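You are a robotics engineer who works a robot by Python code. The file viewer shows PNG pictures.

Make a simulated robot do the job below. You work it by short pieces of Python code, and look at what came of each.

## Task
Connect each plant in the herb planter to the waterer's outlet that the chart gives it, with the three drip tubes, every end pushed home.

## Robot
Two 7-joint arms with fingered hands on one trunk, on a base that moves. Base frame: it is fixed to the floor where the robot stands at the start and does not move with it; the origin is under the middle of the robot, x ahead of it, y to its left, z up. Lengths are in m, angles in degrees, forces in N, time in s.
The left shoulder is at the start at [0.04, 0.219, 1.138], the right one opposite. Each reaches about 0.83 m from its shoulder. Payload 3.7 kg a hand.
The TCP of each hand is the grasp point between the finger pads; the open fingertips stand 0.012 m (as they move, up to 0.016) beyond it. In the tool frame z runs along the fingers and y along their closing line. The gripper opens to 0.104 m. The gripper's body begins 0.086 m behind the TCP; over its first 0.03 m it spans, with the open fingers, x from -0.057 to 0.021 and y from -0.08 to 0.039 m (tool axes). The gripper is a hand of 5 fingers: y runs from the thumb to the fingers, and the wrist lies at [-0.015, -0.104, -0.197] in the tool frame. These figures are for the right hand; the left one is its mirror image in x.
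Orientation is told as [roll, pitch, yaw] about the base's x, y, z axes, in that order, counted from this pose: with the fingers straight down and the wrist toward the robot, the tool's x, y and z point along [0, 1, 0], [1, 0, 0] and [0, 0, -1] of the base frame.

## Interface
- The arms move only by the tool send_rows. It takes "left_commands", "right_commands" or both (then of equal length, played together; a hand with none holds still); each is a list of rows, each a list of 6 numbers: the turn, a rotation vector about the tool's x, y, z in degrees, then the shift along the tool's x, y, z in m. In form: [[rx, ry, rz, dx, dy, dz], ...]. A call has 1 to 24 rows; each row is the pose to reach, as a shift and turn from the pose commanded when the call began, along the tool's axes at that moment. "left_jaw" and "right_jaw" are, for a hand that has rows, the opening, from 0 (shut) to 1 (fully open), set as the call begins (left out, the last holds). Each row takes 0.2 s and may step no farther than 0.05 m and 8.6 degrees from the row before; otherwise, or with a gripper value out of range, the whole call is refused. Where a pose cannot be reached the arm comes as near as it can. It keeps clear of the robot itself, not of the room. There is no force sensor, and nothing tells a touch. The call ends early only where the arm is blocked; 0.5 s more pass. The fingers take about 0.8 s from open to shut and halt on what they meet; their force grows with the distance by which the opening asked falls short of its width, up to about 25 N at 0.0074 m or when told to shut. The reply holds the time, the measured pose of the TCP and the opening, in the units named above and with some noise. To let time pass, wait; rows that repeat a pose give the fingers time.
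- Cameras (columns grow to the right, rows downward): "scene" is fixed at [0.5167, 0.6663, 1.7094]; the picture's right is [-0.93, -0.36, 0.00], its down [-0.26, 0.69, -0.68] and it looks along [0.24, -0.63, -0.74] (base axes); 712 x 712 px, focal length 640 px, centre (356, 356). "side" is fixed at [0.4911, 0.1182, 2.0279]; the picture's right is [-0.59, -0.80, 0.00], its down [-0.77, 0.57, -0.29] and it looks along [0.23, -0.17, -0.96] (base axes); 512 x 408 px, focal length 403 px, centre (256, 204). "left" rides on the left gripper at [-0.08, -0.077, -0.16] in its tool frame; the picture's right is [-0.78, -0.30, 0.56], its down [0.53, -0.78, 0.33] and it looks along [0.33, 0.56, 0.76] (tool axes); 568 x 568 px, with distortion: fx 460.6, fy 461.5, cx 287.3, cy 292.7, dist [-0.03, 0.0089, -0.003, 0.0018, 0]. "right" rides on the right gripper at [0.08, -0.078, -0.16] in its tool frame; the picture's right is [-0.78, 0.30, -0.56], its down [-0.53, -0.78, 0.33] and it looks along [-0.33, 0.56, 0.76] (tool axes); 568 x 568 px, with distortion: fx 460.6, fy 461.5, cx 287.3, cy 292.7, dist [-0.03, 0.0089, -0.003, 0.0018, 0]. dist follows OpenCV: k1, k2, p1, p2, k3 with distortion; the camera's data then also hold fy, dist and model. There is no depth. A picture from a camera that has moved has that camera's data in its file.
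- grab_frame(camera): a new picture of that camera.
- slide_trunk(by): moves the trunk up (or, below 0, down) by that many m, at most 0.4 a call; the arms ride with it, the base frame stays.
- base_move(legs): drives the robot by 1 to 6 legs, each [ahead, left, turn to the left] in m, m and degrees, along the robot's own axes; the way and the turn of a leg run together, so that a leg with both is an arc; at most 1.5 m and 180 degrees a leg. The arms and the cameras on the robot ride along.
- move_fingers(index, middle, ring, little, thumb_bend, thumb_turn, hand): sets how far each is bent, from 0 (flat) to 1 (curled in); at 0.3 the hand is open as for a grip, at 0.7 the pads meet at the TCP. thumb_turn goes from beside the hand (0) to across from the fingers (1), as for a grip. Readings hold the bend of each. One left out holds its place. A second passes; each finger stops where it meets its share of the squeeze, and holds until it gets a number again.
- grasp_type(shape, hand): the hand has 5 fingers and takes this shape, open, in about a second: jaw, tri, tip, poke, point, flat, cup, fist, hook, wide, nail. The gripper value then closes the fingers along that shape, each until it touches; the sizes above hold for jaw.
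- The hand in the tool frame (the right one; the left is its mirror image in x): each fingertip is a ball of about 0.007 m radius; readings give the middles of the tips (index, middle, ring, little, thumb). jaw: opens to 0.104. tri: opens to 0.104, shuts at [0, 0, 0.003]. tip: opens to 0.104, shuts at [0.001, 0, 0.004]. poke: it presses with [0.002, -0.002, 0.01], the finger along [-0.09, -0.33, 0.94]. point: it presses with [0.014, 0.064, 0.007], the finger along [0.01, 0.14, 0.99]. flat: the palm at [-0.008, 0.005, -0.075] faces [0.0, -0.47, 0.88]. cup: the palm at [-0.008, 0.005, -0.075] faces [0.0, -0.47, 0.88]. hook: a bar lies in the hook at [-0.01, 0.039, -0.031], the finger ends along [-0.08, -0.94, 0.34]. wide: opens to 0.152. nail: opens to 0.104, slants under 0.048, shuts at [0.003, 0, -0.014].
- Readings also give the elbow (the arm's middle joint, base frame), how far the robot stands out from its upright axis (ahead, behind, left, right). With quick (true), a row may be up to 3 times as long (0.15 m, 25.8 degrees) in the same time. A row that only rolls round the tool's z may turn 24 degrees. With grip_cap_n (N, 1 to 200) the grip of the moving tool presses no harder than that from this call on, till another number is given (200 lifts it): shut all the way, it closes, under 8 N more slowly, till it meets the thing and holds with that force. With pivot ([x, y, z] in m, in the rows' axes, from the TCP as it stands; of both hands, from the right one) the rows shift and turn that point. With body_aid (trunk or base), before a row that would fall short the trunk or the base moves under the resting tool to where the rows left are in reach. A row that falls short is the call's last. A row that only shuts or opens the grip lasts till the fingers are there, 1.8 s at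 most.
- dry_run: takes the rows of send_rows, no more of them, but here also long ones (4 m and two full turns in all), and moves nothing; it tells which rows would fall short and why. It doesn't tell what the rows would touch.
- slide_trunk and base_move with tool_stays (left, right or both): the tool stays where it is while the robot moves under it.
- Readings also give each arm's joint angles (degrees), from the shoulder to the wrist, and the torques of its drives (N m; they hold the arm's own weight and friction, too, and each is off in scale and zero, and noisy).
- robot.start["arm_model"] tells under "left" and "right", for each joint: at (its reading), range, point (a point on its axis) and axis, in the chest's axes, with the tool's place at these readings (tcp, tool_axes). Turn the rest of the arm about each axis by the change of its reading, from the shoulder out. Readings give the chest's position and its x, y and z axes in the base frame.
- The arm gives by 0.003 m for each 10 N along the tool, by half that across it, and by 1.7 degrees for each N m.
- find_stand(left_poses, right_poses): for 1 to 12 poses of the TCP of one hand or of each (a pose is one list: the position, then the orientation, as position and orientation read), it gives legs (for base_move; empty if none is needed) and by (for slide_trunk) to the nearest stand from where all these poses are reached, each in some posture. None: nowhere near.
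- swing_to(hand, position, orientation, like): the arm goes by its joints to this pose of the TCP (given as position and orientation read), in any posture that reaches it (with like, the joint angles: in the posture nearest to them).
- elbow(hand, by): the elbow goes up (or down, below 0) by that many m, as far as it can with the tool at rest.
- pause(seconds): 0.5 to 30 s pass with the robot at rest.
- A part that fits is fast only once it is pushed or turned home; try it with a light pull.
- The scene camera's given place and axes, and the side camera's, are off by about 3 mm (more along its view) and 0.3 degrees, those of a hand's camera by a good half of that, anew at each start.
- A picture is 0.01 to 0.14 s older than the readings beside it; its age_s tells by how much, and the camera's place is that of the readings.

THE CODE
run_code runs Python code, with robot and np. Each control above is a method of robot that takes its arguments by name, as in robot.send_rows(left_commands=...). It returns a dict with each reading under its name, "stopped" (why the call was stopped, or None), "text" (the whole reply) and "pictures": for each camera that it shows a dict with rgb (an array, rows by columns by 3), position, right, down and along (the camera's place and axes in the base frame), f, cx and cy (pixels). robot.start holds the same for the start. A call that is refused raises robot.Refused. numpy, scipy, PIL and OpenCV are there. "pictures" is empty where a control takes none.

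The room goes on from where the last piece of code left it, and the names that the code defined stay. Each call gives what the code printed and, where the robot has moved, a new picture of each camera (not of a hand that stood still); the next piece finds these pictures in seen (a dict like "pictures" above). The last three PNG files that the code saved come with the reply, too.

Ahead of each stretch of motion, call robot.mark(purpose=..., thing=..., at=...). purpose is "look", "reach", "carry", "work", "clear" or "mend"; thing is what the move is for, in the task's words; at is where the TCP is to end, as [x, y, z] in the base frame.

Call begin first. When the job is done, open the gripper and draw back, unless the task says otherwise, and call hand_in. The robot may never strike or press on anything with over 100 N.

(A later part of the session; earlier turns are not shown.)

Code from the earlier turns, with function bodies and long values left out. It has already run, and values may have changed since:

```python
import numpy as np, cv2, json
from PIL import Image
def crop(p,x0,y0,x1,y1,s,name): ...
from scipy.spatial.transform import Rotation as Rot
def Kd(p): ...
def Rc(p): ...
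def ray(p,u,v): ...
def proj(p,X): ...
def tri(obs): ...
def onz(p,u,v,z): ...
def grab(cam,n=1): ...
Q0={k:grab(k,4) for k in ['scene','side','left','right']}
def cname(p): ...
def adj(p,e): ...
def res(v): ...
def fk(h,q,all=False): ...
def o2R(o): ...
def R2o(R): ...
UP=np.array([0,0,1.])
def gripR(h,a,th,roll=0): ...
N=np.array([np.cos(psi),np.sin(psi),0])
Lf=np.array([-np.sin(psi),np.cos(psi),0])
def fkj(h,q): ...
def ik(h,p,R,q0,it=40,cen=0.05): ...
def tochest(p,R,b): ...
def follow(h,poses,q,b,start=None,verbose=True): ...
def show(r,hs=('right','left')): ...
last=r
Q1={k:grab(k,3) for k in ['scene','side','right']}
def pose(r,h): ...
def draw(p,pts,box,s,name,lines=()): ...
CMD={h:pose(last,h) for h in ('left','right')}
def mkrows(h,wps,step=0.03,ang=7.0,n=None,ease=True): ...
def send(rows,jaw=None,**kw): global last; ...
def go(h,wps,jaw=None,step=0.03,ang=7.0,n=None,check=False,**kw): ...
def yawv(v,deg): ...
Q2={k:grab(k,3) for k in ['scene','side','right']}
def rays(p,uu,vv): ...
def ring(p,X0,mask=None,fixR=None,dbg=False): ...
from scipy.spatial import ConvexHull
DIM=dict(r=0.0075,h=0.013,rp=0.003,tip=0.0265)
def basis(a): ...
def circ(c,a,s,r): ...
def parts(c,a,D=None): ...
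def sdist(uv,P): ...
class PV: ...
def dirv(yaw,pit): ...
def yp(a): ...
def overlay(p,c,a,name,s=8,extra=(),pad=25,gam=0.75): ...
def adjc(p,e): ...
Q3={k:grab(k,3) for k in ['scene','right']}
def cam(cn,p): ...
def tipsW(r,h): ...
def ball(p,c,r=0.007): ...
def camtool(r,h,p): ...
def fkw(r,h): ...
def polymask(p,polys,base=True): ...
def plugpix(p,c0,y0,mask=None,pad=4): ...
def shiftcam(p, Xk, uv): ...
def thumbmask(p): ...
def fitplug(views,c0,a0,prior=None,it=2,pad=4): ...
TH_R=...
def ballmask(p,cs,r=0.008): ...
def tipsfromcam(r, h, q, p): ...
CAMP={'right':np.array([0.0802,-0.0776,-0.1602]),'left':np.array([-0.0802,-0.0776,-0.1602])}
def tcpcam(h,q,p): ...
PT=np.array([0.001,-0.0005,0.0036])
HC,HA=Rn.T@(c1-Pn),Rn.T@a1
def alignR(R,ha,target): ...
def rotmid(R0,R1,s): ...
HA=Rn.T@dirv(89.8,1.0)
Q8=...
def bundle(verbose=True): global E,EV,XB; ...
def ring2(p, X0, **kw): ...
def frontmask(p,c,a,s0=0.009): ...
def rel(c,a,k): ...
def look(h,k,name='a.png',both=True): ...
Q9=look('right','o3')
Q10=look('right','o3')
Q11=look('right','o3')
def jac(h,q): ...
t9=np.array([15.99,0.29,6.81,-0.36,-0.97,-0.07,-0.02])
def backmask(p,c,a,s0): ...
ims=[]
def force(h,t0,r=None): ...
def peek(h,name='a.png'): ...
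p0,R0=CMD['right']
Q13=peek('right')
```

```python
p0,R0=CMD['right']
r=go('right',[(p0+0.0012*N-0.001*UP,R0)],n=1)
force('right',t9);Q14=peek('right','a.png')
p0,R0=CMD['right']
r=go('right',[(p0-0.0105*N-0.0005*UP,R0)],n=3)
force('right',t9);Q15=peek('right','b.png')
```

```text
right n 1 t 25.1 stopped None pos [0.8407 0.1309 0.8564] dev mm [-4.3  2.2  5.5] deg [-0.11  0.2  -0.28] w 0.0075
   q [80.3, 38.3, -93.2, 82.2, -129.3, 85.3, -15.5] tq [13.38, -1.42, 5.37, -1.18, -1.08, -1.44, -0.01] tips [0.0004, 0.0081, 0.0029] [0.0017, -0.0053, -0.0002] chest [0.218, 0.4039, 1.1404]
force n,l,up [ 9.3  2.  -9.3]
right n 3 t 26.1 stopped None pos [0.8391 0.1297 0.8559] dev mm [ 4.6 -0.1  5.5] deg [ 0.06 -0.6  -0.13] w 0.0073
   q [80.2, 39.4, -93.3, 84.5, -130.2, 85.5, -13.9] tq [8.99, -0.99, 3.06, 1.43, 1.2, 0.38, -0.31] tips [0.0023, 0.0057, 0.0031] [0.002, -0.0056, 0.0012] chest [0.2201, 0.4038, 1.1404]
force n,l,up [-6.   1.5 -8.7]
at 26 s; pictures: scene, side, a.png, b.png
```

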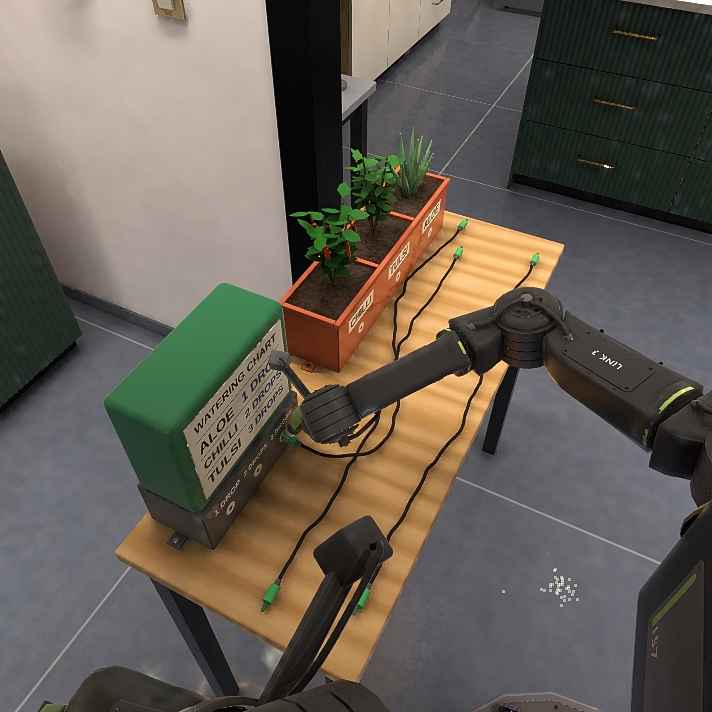

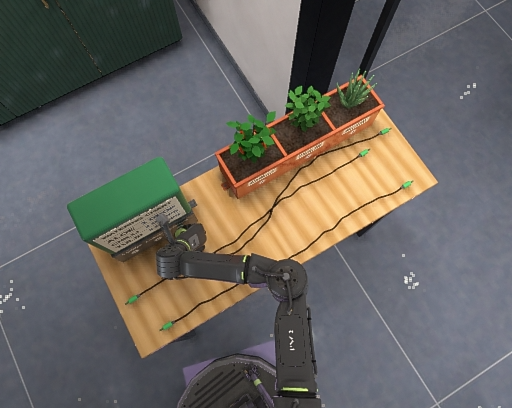

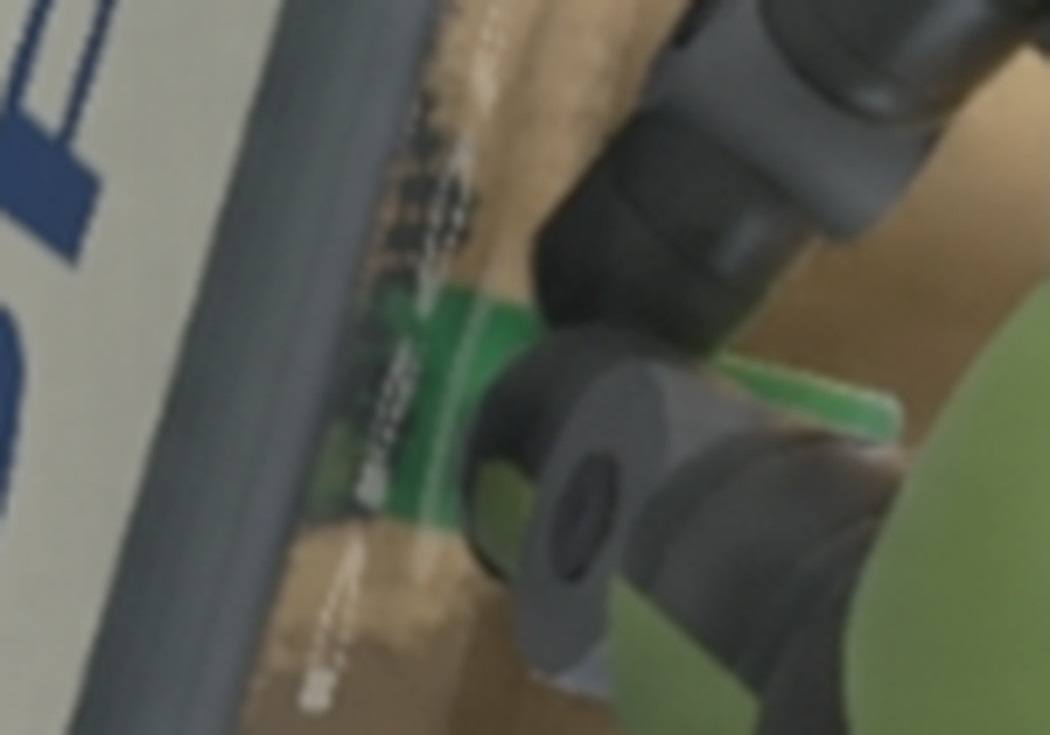

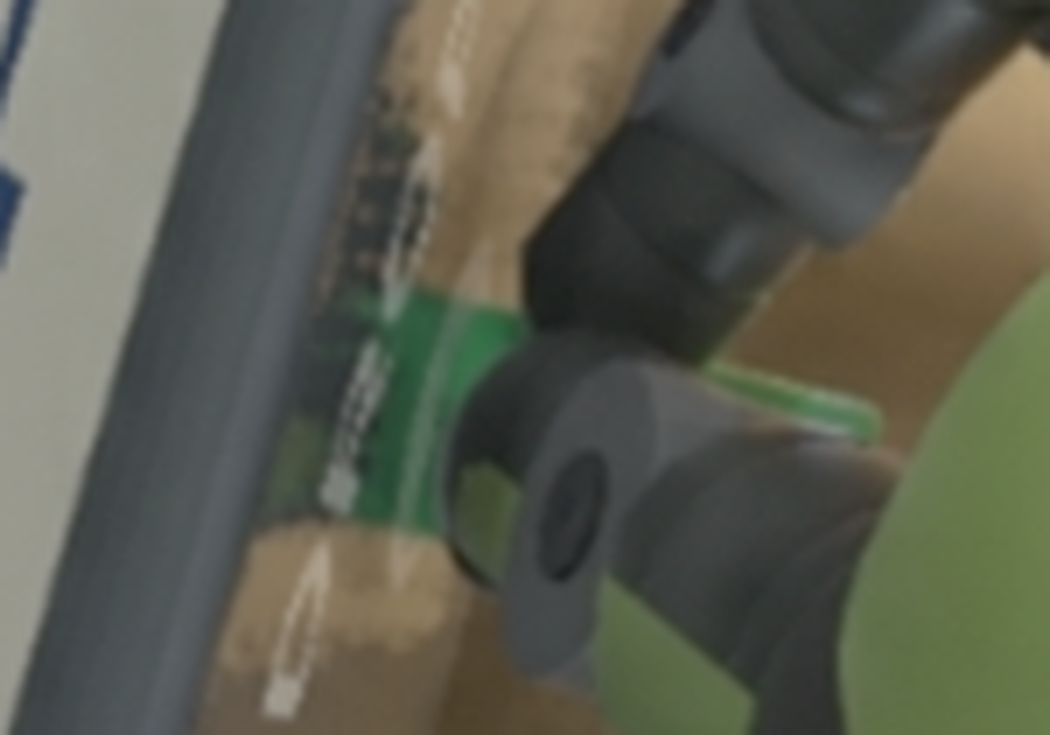

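```python
robot.mark(purpose='clear',thing='rear drip tube in the 3 DROPS outlet',at=(XB['o3']-0.07*N+0.04*UP).tolist())
p0,R0=CMD['right']
r=go('right',[(p0+0.006*UP+0.002*N,R0),(p0+0.022*UP-0.008*N,R0)],jaw=0.3,n=3,grip_cap_n=25)
Q16=peek('right','a.png')
DEV=np.array([-0.0005,0.0028,0.0005])
aB=dirv(86.4,0);RB=gripR('right',aB,33,1.0)
pB=XB['BL']-0.0038*aB+0.001*UP-RB@PT
robot.mark(purpose='reach',thing='waterer end of the middle drip tube',at=pB.tolist())
p0,R0=CMD['right']
wps=[(p0+0.025*UP-0.03*N+0.02*Lf,rotmid(R0,RB,0.1)),(pB-DEV+0.06*UP-0.06*Lf,rotmid(R0,RB,0.8)),(pB-DEV+0.018*UP,RB)]
rows=mkrows('right',wps,step=0.025,ang=7.2);print(len(rows))
d=robot.dry_run(right_commands=rows.tolist());print(d['text'])
if 'every row' in d['text']:
    r=send({'right':rows})
    Q17={k:grab(k,3) for k in ['scene','right','side']}
    crop(Q17['scene'],262,410,332,470,14,'b.png')
```

```text
right n 3 t 27.7 stopped None pos [0.8272 0.1325 0.8722] dev mm [ 0.6  1.8 -0.2] deg [ 0.07  0.07 -0.11] w 0.0292
   q [81.9, 40.9, -92.6, 88.3, -128.6, 88.6, -13.8] tq [14.45, 1.26, 6.02, -0.29, -0.86, 0.12, -0.01] tips [0.0003, 0.022, 0.0044] [0.0003, -0.0238, 0.003] chest [0.2197, 0.4039, 1.1404]
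18
every row is in reach
right fingertips at the last pose, as now bent (base frame): [[0.785, 0.36, 0.826], [0.758, 0.326, 0.864], [0.753, 0.309, 0.862], [0.751, 0.296, 0.862], [0.739, 0.362, 0.828]]
right n 18 t 32.4 stopped None pos [0.7624 0.3599 0.8309] dev mm [-0.2  3.2  0.8] deg [ 0.2  -0.01 -0.2 ] w 0.0292
   q [83.3, 38.5, -108.4, 100.7, -144.2, 35.0, -69.5] tq [13.67, 0.01, 6.87, 0.04, -0.69, -0.43, 0.03] tips [0.0003, 0.022, 0.0044] [0.0003, -0.0238, 0.003] chest [0.2208, 0.4037, 1.1341]
at 32 s; pictures: scene, right, side, a.png, b.png
```

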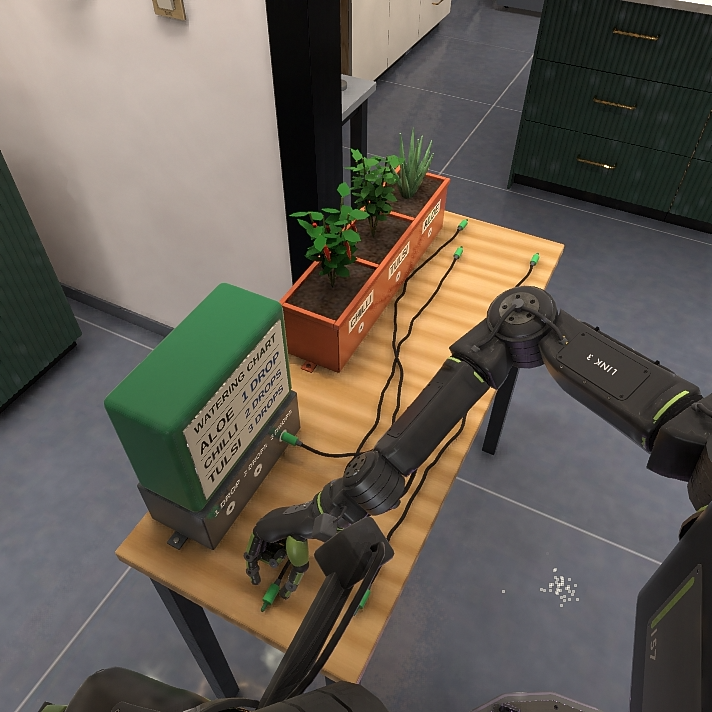

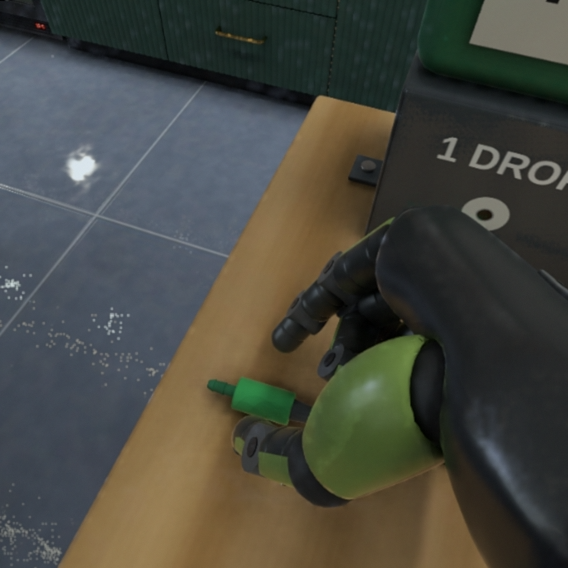

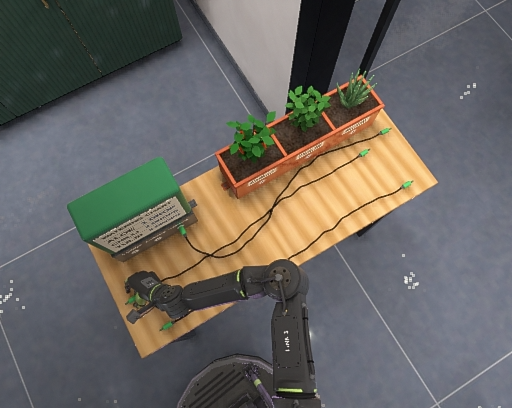

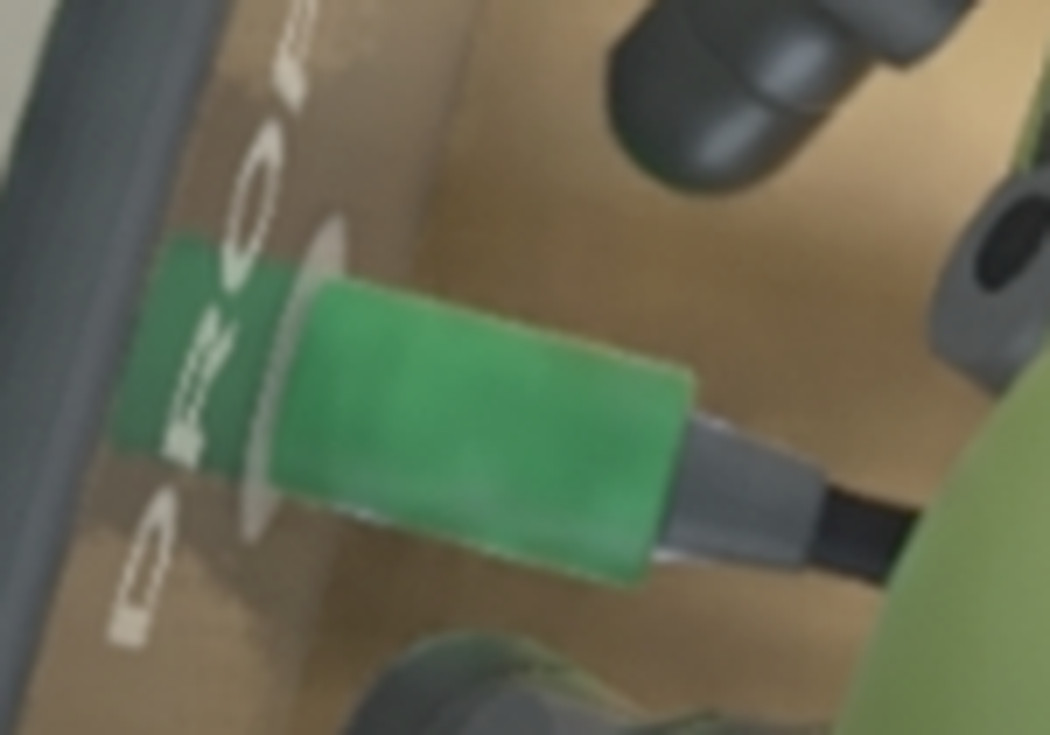

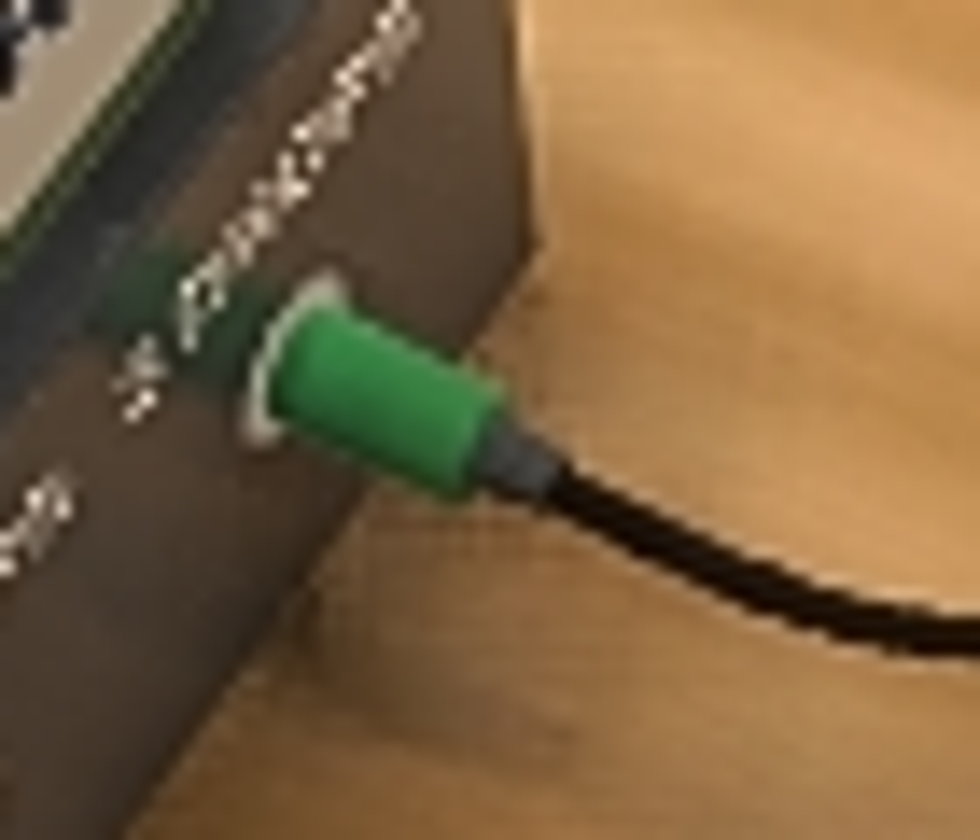

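```python
def tableplug(h,Q,c0,y0,mask):
    q=cam(h,Q[h]);uv,c,y=plugpix(q,c0,y0,mask=mask)
    Pn,Rn=tcpcam(h,q,Q[h]);return q,c,y,Pn,Rn
q=cam('right',Q17['right']);T=tipsfromcam(last,'right',q,Q17['right'])
m=ballmask(q,[T[4]],0.009)&polymask(q,[[(304,409),(306,398),(312,388),(340,388),(340,470),(304,470)]])
q,c1,y1,Pn,Rn=tableplug('right',Q17,XB['BL'],86.4,m)
print(c1,y1,XB['BL'],Pn,CMD['right'][0])
aB=dirv(y1,0);RB=gripR('right',aB,33,1.0)
tg=c1-0.0038*aB+0.0003*UP-RB@PT;print((tg-Pn)*1000)
overlay(q,c1,aB,'a.png',pad=20)
p0,R0=CMD['right'];dl=tg-Pn
r=go('right',[(p0+dl*[1,1,0.5],RB),(p0+dl,RB)],n=3)
force('right',np.array([13.67,0.01,6.87,0.04,-0.69,-0.43,0.03]))
r=send({'right':np.zeros((1,6))},{'right':0.0},grip_cap_n=25)
def held(h,c0,a0,extra_views=True,name='b.png'):
    Q={k:grab(k,3) for k in ['scene',h]}
    q=cam(h,Q[h]);T=tipsfromcam(last,h,q,Q[h]);Pn,Rn=tcpcam(h,q,Q[h])
    m=polymask(q,[TH_R if h=='right' else TH_L])&ballmask(q,[T[4]],0.009)
    c,a=fitplug([(q,m,1)],c0,a0,prior=lambda c,a:(c[2]-c0[2])/0.0002)
    B=np.array(basis(a));print('tips in plug frame (axial,left,up) mm',((B@(T[0]-c))*1000).round(1),((B@(T[4]-c))*1000).round(1))
    overlay(q,c,a,name,extra=[ball(q,T[0]),ball(q,T[4])],pad=20)
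    hc,ha=Rn.T@(c-Pn),Rn.T@a;print('in hand',hc*1000,ha)
    return Q,hc,ha
Q18,HC,HA=held('right',c1,aB)
```

```text
[0.7615 0.3641 0.8091] 86.1488362725037 [0.7619 0.3661 0.8091] [0.7635 0.3592 0.8297] [0.7626 0.3567 0.8301]
[ -1.906   -1.7033 -17.8177]
right n 3 t 33.4 stopped None pos [0.762  0.3589 0.8122] dev mm [ 1.3  3.9 -0. ] deg [ 0.3  -0.02  0.05] w 0.0292
   q [80.4, 38.4, -107.8, 99.5, -147.3, 34.2, -68.6] tq [13.19, 0.57, 6.46, 0.26, -0.65, -0.28, 0.03] tips [0.0003, 0.022, 0.0044] [0.0003, -0.0238, 0.003] chest [0.2208, 0.4037, 1.1341]
force n,l,up [-0.8 -1.1  0.2]
right n 1 t 34.9 stopped None pos [0.7618 0.3587 0.8118] dev mm [ 1.1  3.7 -0.4] deg [ 0.2  -0.01  0.05] w 0.009
   q [80.4, 38.3, -107.9, 99.5, -147.2, 34.2, -68.6] tq [13.9, 0.23, 6.68, 0.3, -0.61, -0.36, 0.01] tips [0.0019, 0.01, 0.0033] [0.0003, -0.0143, 0.0029] chest [0.2208, 0.4037, 1.1341]
plug [0.7604 0.366  0.809 ] yaw 92.6 pitch 4.2 sd [0.09 0.08 0.19 0.34 0.73] tip [0.7592 0.3924 0.811 ]
tips in plug frame (axial,left,up) mm [ -5.  -11.5   2.6] [-3.9 12.8  2.4]
in hand [ 3.8062 -1.9503  7.4534] [ 0.8684 -0.1109  0.4833]
at 35 s; pictures: scene, right, side, a.png, b.png
```

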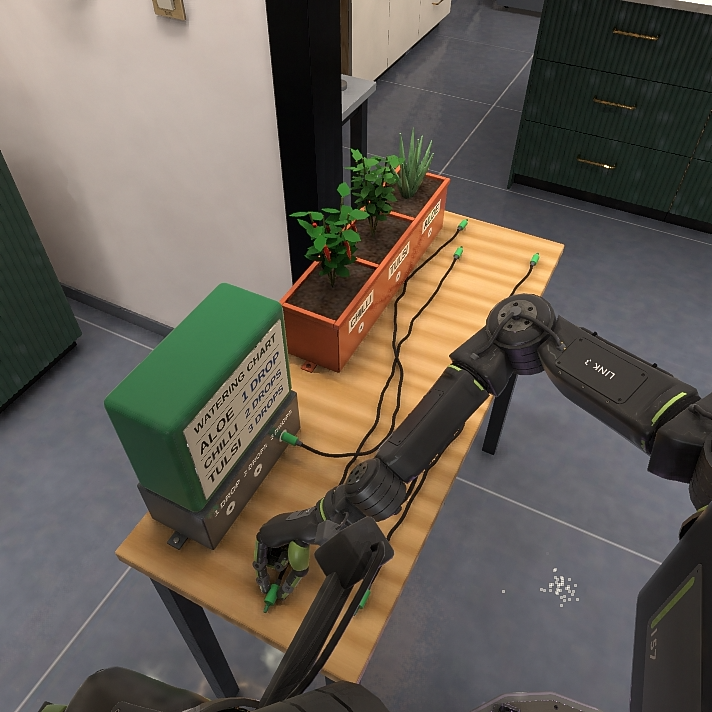

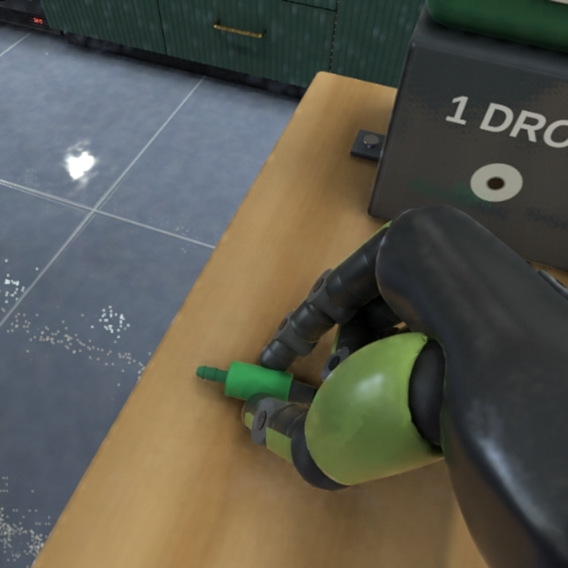

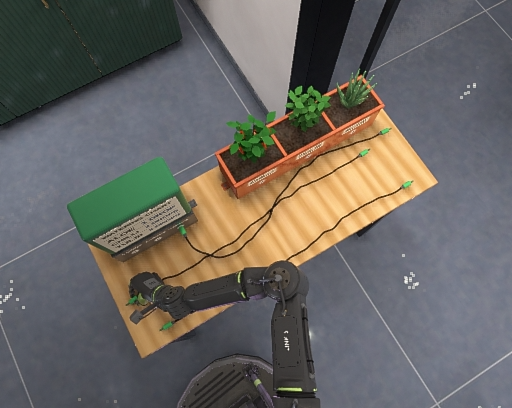

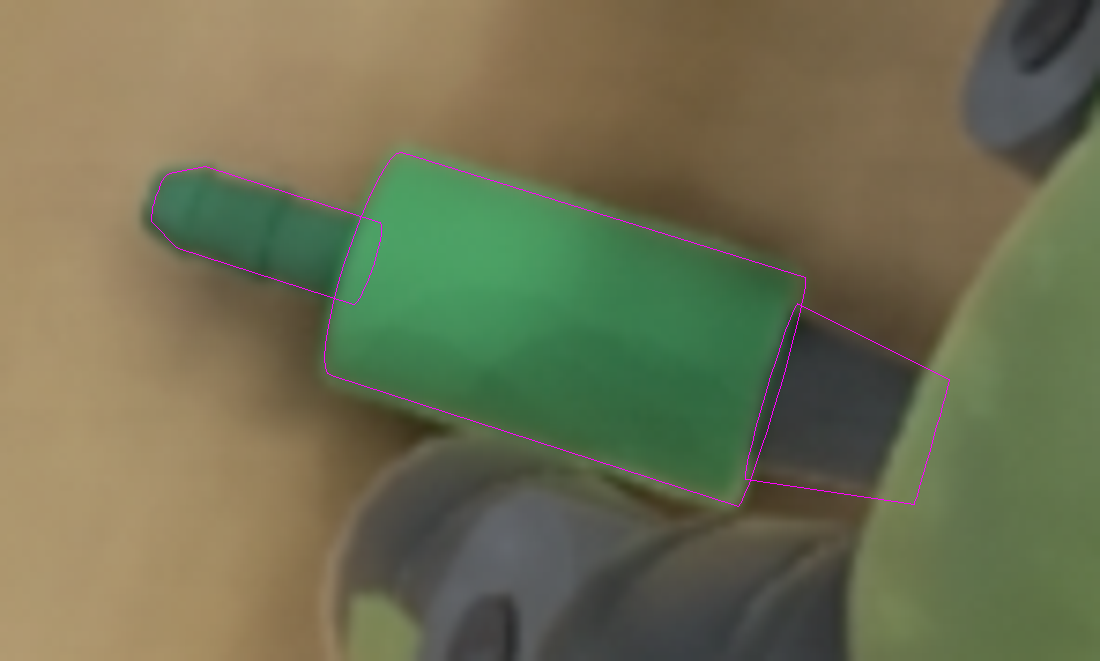

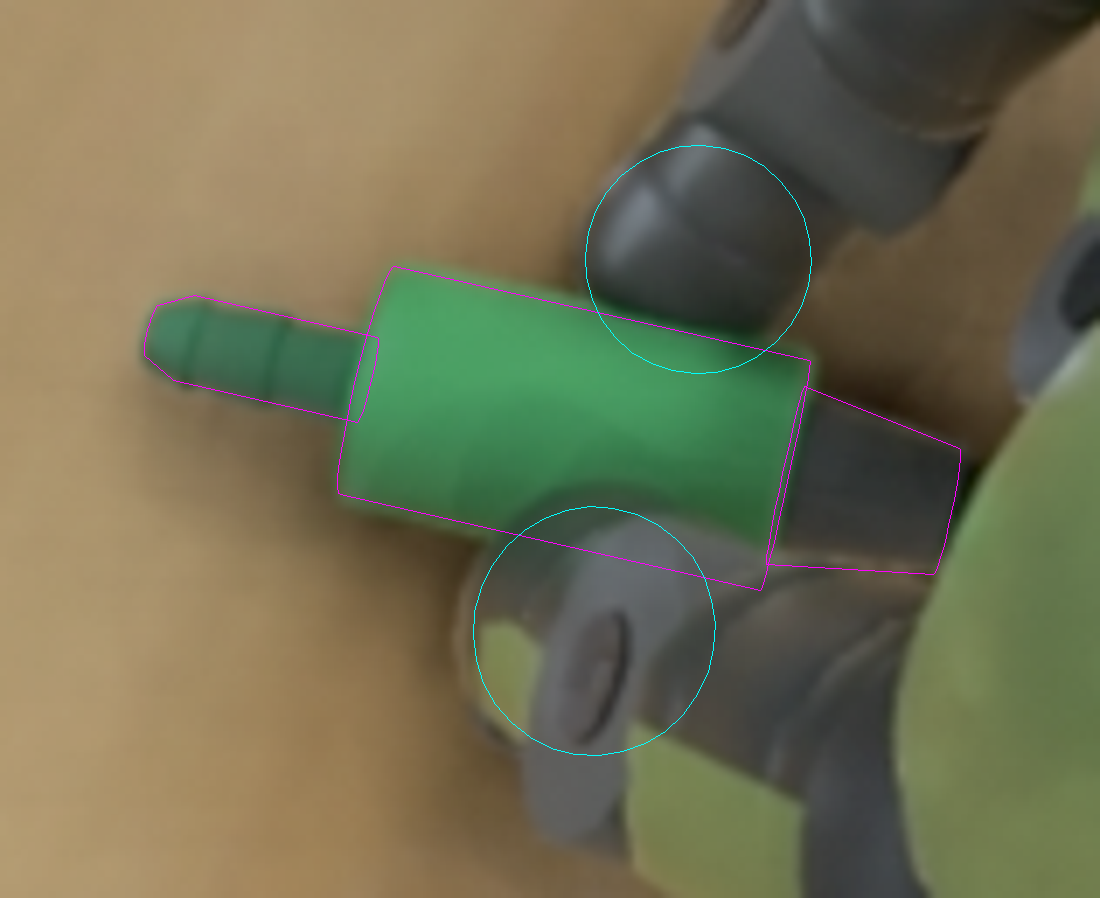

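```python
def twoview(h,Q,r,c0,a0,k=None,prior=None):
    q=cam(h,Q[h])
    if k is not None:
        uv=ring2(q,XB[k]);q2=shiftcam(q,XB[k],uv);print('cam shift',((q2['position']-q['position'])*1000).round(2));q=q2
    T=tipsfromcam(r,h,q,Q[h]);Pn,Rn=tcpcam(h,q,Q[h]);qs=cam('scene',Q['scene'])
    m=polymask(q,[TH_R if h=='right' else TH_L])&ballmask(q,[T[4]],0.009)
    c,a=fitplug([(q,m,1),(qs,ballmask(qs,[T[4]],0.009),1)],c0,a0,prior=prior)
    B=np.array(basis(a));print('tips in plug frame (axial,left,up) mm',((B@(T[0]-c))*1000).round(1),((B@(T[4]-c))*1000).round(1))
    hc,ha=Rn.T@(c-Pn),Rn.T@a;print('in hand',hc*1000,ha,'tcp',Pn)
    overlay(qs,c,a,'a.png',extra=[ball(qs,T[0]),ball(qs,T[4])],pad=10,s=16)
    return hc,ha
hc,ha=twoview('right',Q18,last,np.array([0.7604,0.366,0.809]),dirv(92.6,3),'o1')
```

```text
cam shift [-0.29  0.14 -0.42]
plug [0.7601 0.3661 0.8085] yaw 92.5 pitch 4.2 sd [0.18 0.11 0.41 0.36 0.77] tip [0.759  0.3925 0.8105]
tips in plug frame (axial,left,up) mm [ -5.  -11.5   2.7] [-3.9 12.8  2.4]
in hand [ 3.7739 -1.9378  7.4957] [ 0.8683 -0.1097  0.4837] tcp [0.7617 0.3587 0.8127]
at 35 s; pictures: a.png
```

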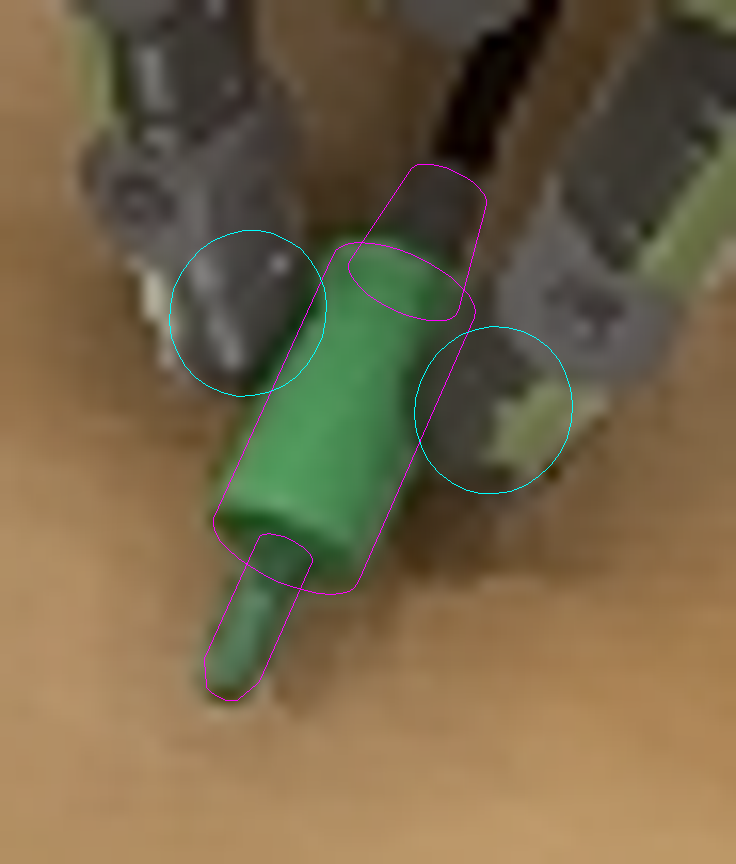

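```python
t_free=np.array([13.7,0.2,6.7,0.25,-0.64,-0.36,0.02])
p0,R0=CMD['right']
r=go('right',[(p0-0.003*UP,R0)],n=2,jaw=0.0,grip_cap_n=1.5)
force('right',t_free)
Q19={k:grab(k,3) for k in ['scene','right']}
hc,ha=twoview('right',Q19,last,np.array([0.7604,0.366,0.809]),dirv(92.6,3),'o1')
```

```text
right n 2 t 35.7 stopped None pos [0.7631 0.3591 0.8116] dev mm [2.4 4.1 2.4] deg [ 0.38 -0.33  0.15] w 0.0096
   q [80.1, 38.3, -107.7, 99.2, -147.6, 33.9, -68.5] tq [11.32, 0.21, 4.13, -0.23, -0.27, 0.05, -0.15] tips [0.0007, 0.0103, 0.0045] [0.0008, -0.015, 0.0025] chest [0.2198, 0.4052, 1.1351]
force n,l,up [-0.3  0.1 -5.7]
cam shift [-0.03  0.19 -0.12]
plug [0.7597 0.3671 0.8093] yaw 89.9 pitch 3.3 sd [0.16 0.08 0.36 0.3  0.68] tip [0.7598 0.3935 0.8108]
tips in plug frame (axial,left,up) mm [ -4.9 -12.    0.7] [-4.2 13.3  2.7]
in hand [ 3.8468 -1.9878  7.2838] [ 0.8628 -0.0623  0.5016] tcp [0.7613 0.3597 0.8133]
at 36 s; pictures: scene, side, a.png
```

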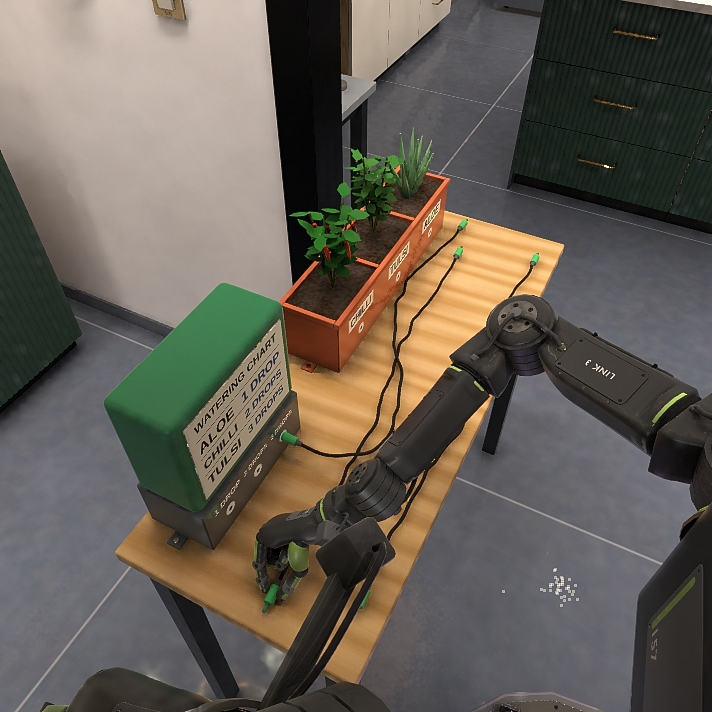

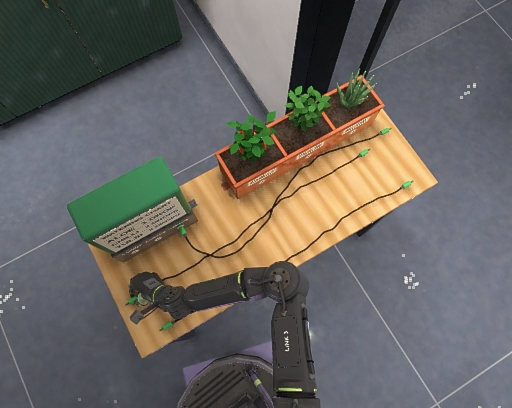

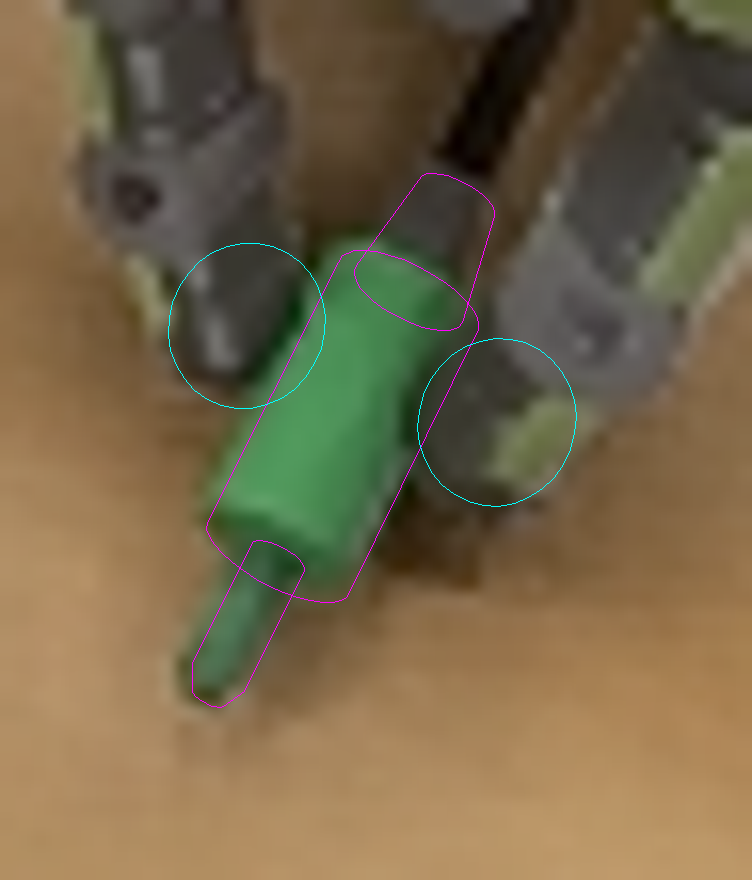

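```python
HC=np.array([0.0038,-0.0019,0.0073]);Rn=tcpcam('right',cam('right',Q18['right']),Q18['right'])[1]
HA=Rn.T@dirv(91.5,4.0)
RI=alignR(gripR('right',N,30,18),HA,N);print(R2o(RI),'cam fwd',(RI@(CAMP['right']-HC))@N)
pI=XB['o2']-(0.008+DIM['tip'])*N-RI@HC
DEV=np.array([-0.0003,0.003,0.0])
p0,R0=CMD['right']
wps=[(p0+0.018*UP,R0),(p0+0.048*UP-0.004*N-0.04*Lf,rotmid(R0,RI,0.25)),(pI-DEV-0.04*N+0.035*Lf+0.008*UP,rotmid(R0,RI,0.75)),(pI-DEV-0.014*N,rotmid(R0,RI,0.98)),(pI-DEV,RI)]
robot.mark(purpose='carry',thing='middle drip tube to the 2 DROPS outlet',at=pI.tolist())
rows=mkrows('right',wps,step=0.015,ang=6.5);rows=np.r_[[np.r_[0,0,0,R0.T@(0.002*UP)]],rows];print(len(rows))
d=robot.dry_run(right_commands=rows.tolist());print(d['text'])
def atsocket(h,k,uv0=None):
    Q={kk:grab(kk,4) for kk in ['scene',h]};p=Q[h]
    q=cam(h,p);q2=shiftcam(q,XB[k],ring2(q if uv0 is None else shiftcam(q,XB[k],uv0),XB[k]));print('cam shift',((q2['position']-q['position'])*1000).round(2))
    qs=cam('scene',Q['scene'])
    Pn,Rn=tcpcam(h,q2,p);T=tipsfromcam(last,h,q2,p);c0,a0=Pn+Rn@HC,Rn@HA
    m=polymask(q2,[TH_R if h=='right' else TH_L])&ballmask(q2,[T[4]],0.009)
    print('by kinematics');rel(c0,a0,k)
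    c,a=fitplug([(q2,m,1)],c0,a0);rel(c,a,k)
    overlay(q2,c,a,'a.png',extra=[circ(XB[k],N,0,0.011),circ(XB[k],N,0,0.0035)],pad=15)
    overlay(qs,c,a,'b.png',extra=[circ(XB[k],N,0,0.011)],pad=10,s=16)
    return Q,q2,c,a,c0,a0
if 'every row' in d['text']:
    r=send({'right':rows},{'right':0.0},grip_cap_n=25)
    Q20,q2,c,a,c0,a0=atsocket('right','o2');tfree=np.array(r['right_joint torques'])
```

```text
[  27.5826   17.8888 -101.8332] cam fwd -0.008292986566234636
22
every row is in reach
right fingertips at the last pose, as now bent (base frame): [[0.819, 0.199, 0.844], [0.784, 0.204, 0.894], [0.766, 0.211, 0.894], [0.754, 0.215, 0.893], [0.823, 0.222, 0.853]]
right n 22 t 40.4 stopped None pos [0.817  0.2074 0.8518] dev mm [-0.9  1.7  1.1] deg [ 0.03  0.07 -0.24] w 0.0094
   q [78.5, 30.0, -89.5, 84.4, -128.1, 95.4, -9.0] tq [15.88, 0.65, 5.88, 0.69, -0.72, 0.31, 0.01] tips [0.002, 0.0094, 0.0041] [0.0017, -0.014, 0.0034] chest [0.2205, 0.4034, 1.1341]
cam shift [-0.33 -0.26 -0.04]
by kinematics
tip-hole (n,left,up) mm [-8.76 -0.13  1.06] centre [-35.26  -0.09   1.05] yaw,pitch [-0.1  0. ]
plug [0.8254 0.2101 0.8469] yaw -8.2 pitch 3.7 sd [0.12 0.1  0.71 0.2  1.02] tip [0.8516 0.2064 0.8487]
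tip-hole (n,left,up) mm [-7.5  -1.24  1.85] centre [-33.93  -0.37   0.12] yaw,pitch [-1.9  3.7]
at 41 s; pictures: scene, right, side, a.png, b.png
```

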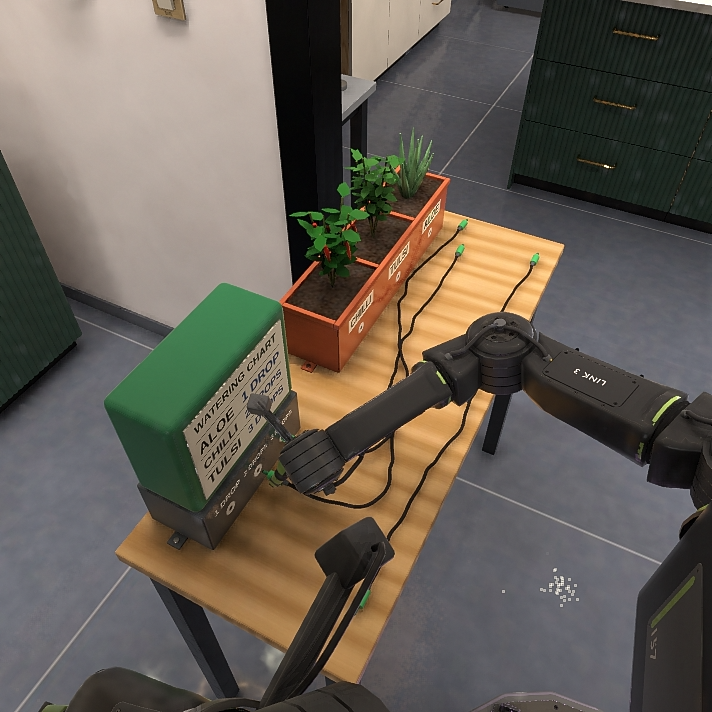

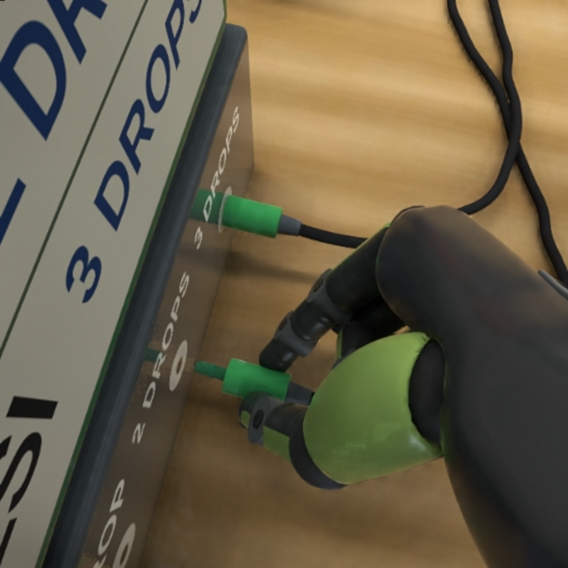

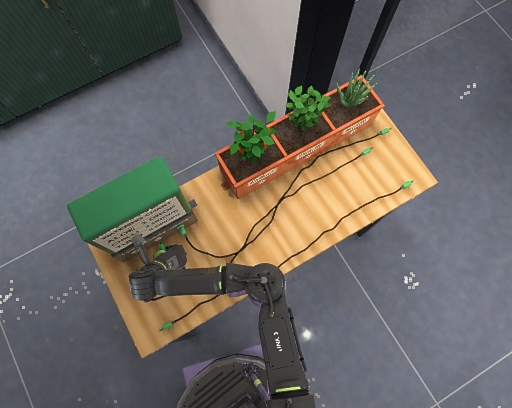

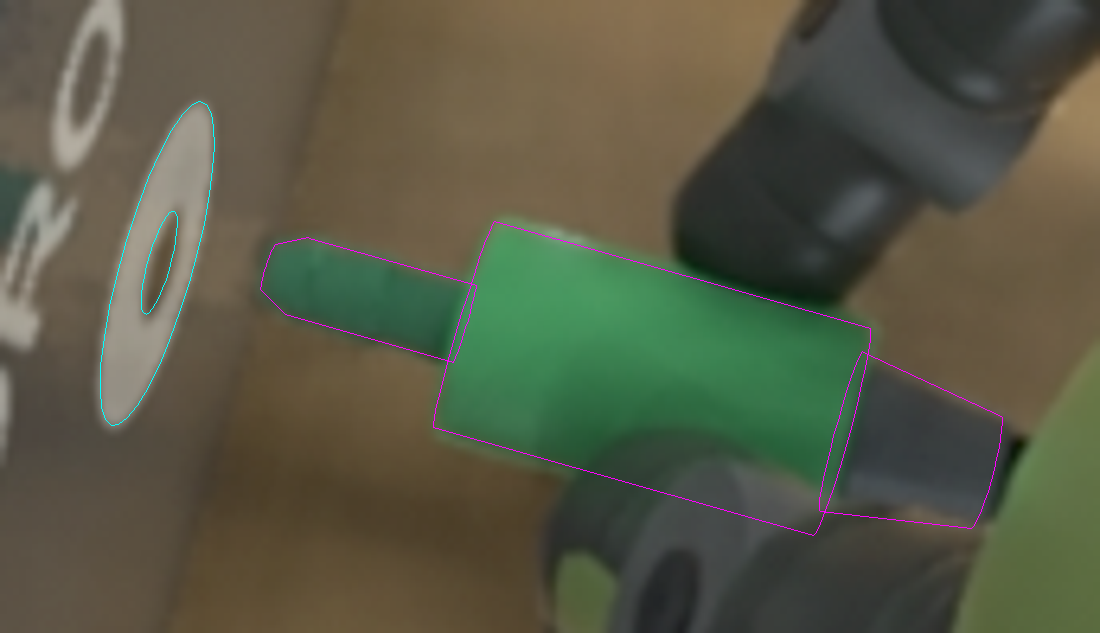

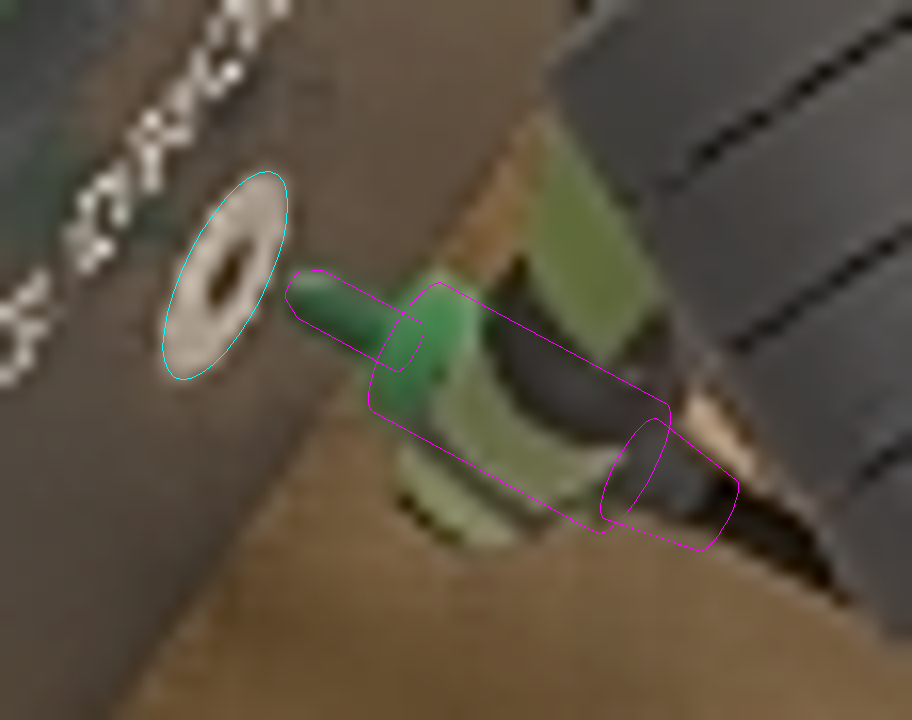

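```python
def seatedfit(h,p,k,uv0=None):
    q=cam(h,p)
    if uv0 is not None:q=shiftcam(q,XB[k],uv0)
    c0=XB[k]-0.013*N
    m=polymask(q,[proj(q,[c0+0.010*N+0.03*Lf,c0+0.010*N-0.03*Lf,c0+0.05*N-0.03*Lf,c0+0.05*N+0.03*Lf])])
    c,a=fitplug([(q,m,1)],c0,N,prior=lambda c,a:np.r_[(c-c0)@UP/0.0002]);rel(c,a,k);return q,c,a
q_,c_,a_=seatedfit('right',Q16['right'],'o3',(185+296/7,325+380/7))
overlay(q_,c_,a_,'a.png',pad=15)
q_,c_,a_=seatedfit('right',Q20['right'],'o3')
overlay(q_,c_,a_,'b.png',pad=15)
for nm,Q in(('13',Q13),('14',Q14),('20',Q20)):print(nm,(cam('right',Q['right'])['position']-XB['o2'])@N)
ch=tri([(cam('right',Q2['right']),181.5,199),(cam('right',Q3['right']),209,90),(cam('right',Q1['right']),101.5,239),(cam('left',Q0['left']),281,202.5)]);print(ch,(ch[0]-XB['o2'])@N)
print(Rc(Q20['right'])@N)
```

```text
plug [0.8386 0.1337 0.8469] yaw -7.2 pitch 9.2 sd [0.17 0.05 0.2  0.36 2.35] tip [0.8645 0.1305 0.8511]
tip-hole (n,left,up) mm [13.62 -0.24  4.29] centre [-12.53   0.17   0.05] yaw,pitch [-0.9  9.2]
plug [0.8387 0.1342 0.8469] yaw -3.9 pitch 7.5 sd [0.15 0.11 0.2  0.74 1.49] tip [0.865  0.1324 0.8503]
tip-hole (n,left,up) mm [13.84  1.73  3.48] centre [-12.41   0.62   0.04] yaw,pitch [2.4 7.5]
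13 -0.02485470609218084
14 -0.023258138816711155
20 -0.043542624595279474
(array([0.8729, 0.3154, 0.9232]), [0.4, 0.8, 0.5, 0.2]) 0.0017053294009863392
[-0.9732 -0.2282  0.0293]
at 41 s; pictures: a.png, b.png
```

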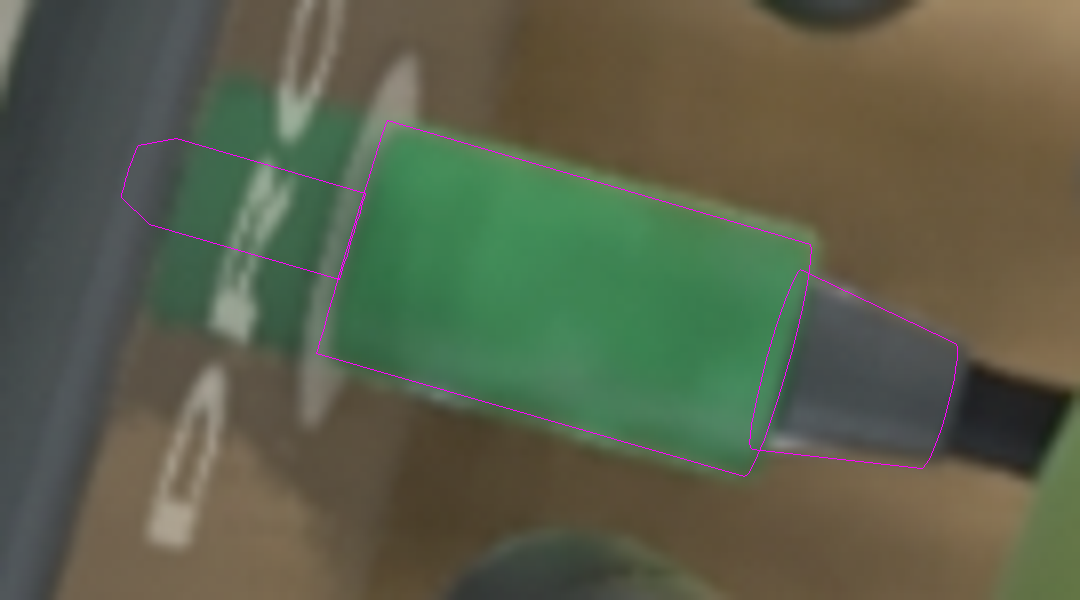

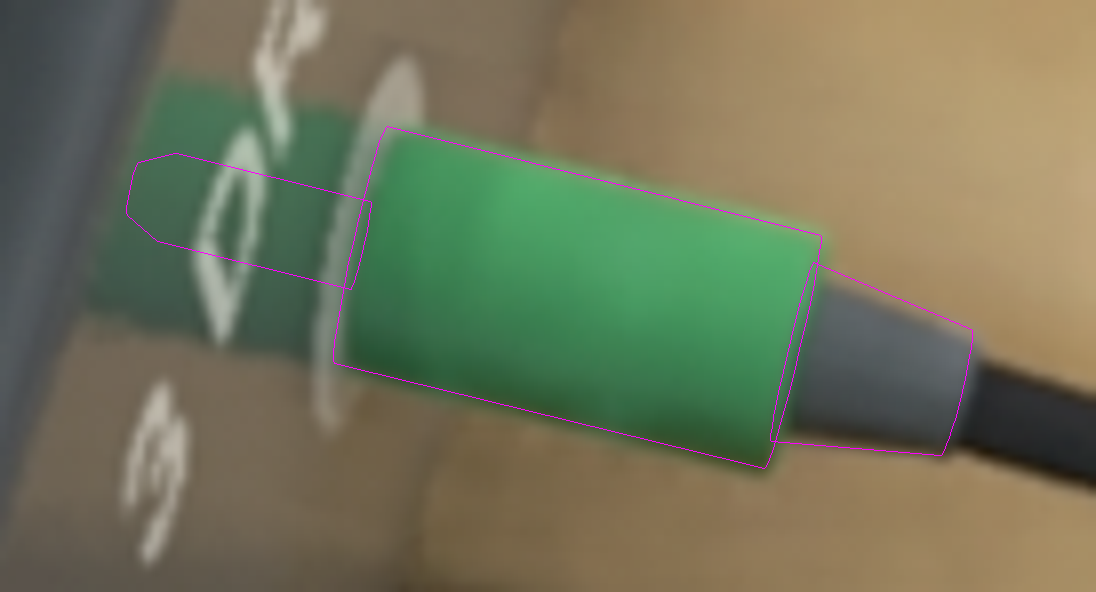

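```python
def adjust(h,tip,dyaw,dpitch,shift):
    # turn about the plug's tip (world), then shift; returns the new commanded pose
    p0,R0=CMD[h];Pn=tcpnow
    Rw=Rot.from_rotvec(np.radians(dyaw)*UP-np.radians(dpitch)*Lf).as_matrix()
    return p0+(tip+Rw@(Pn-tip)-Pn)+shift,Rw@R0
tcpnow=tcpcam('right',q2,Q20['right'])[0]
tip=c+a*DIM['tip']
p1,R1=adjust('right',tip,1.9,1.2,0.0012*Lf-0.0012*UP)
robot.mark(purpose='work',thing='push the middle drip tube into the 2 DROPS outlet',at=(pI+0.022*N).tolist())
r=go('right',[(p1+0.003*N,R1),(p1+0.0145*N,R1)],n=5)
force('right',tfree);Q21=peek('right')
```

```text
right n 5 t 42.2 stopped None pos [0.8296 0.2071 0.8487] dev mm [-2.8  2.9 -0.1] deg [ 0.01 -0.06 -0.37] w 0.0095
   q [78.4, 29.7, -90.1, 82.3, -129.5, 92.5, -11.3] tq [16.93, 0.01, 6.68, -0.48, -1.47, -0.42, 0.03] tips [0.0023, 0.0099, 0.0044] [0.0012, -0.0125, 0.002] chest [0.2205, 0.4048, 1.1356]
force n,l,up [ 5.5  1.  -1.2]
at 42 s; pictures: scene, right, side, a.png
```

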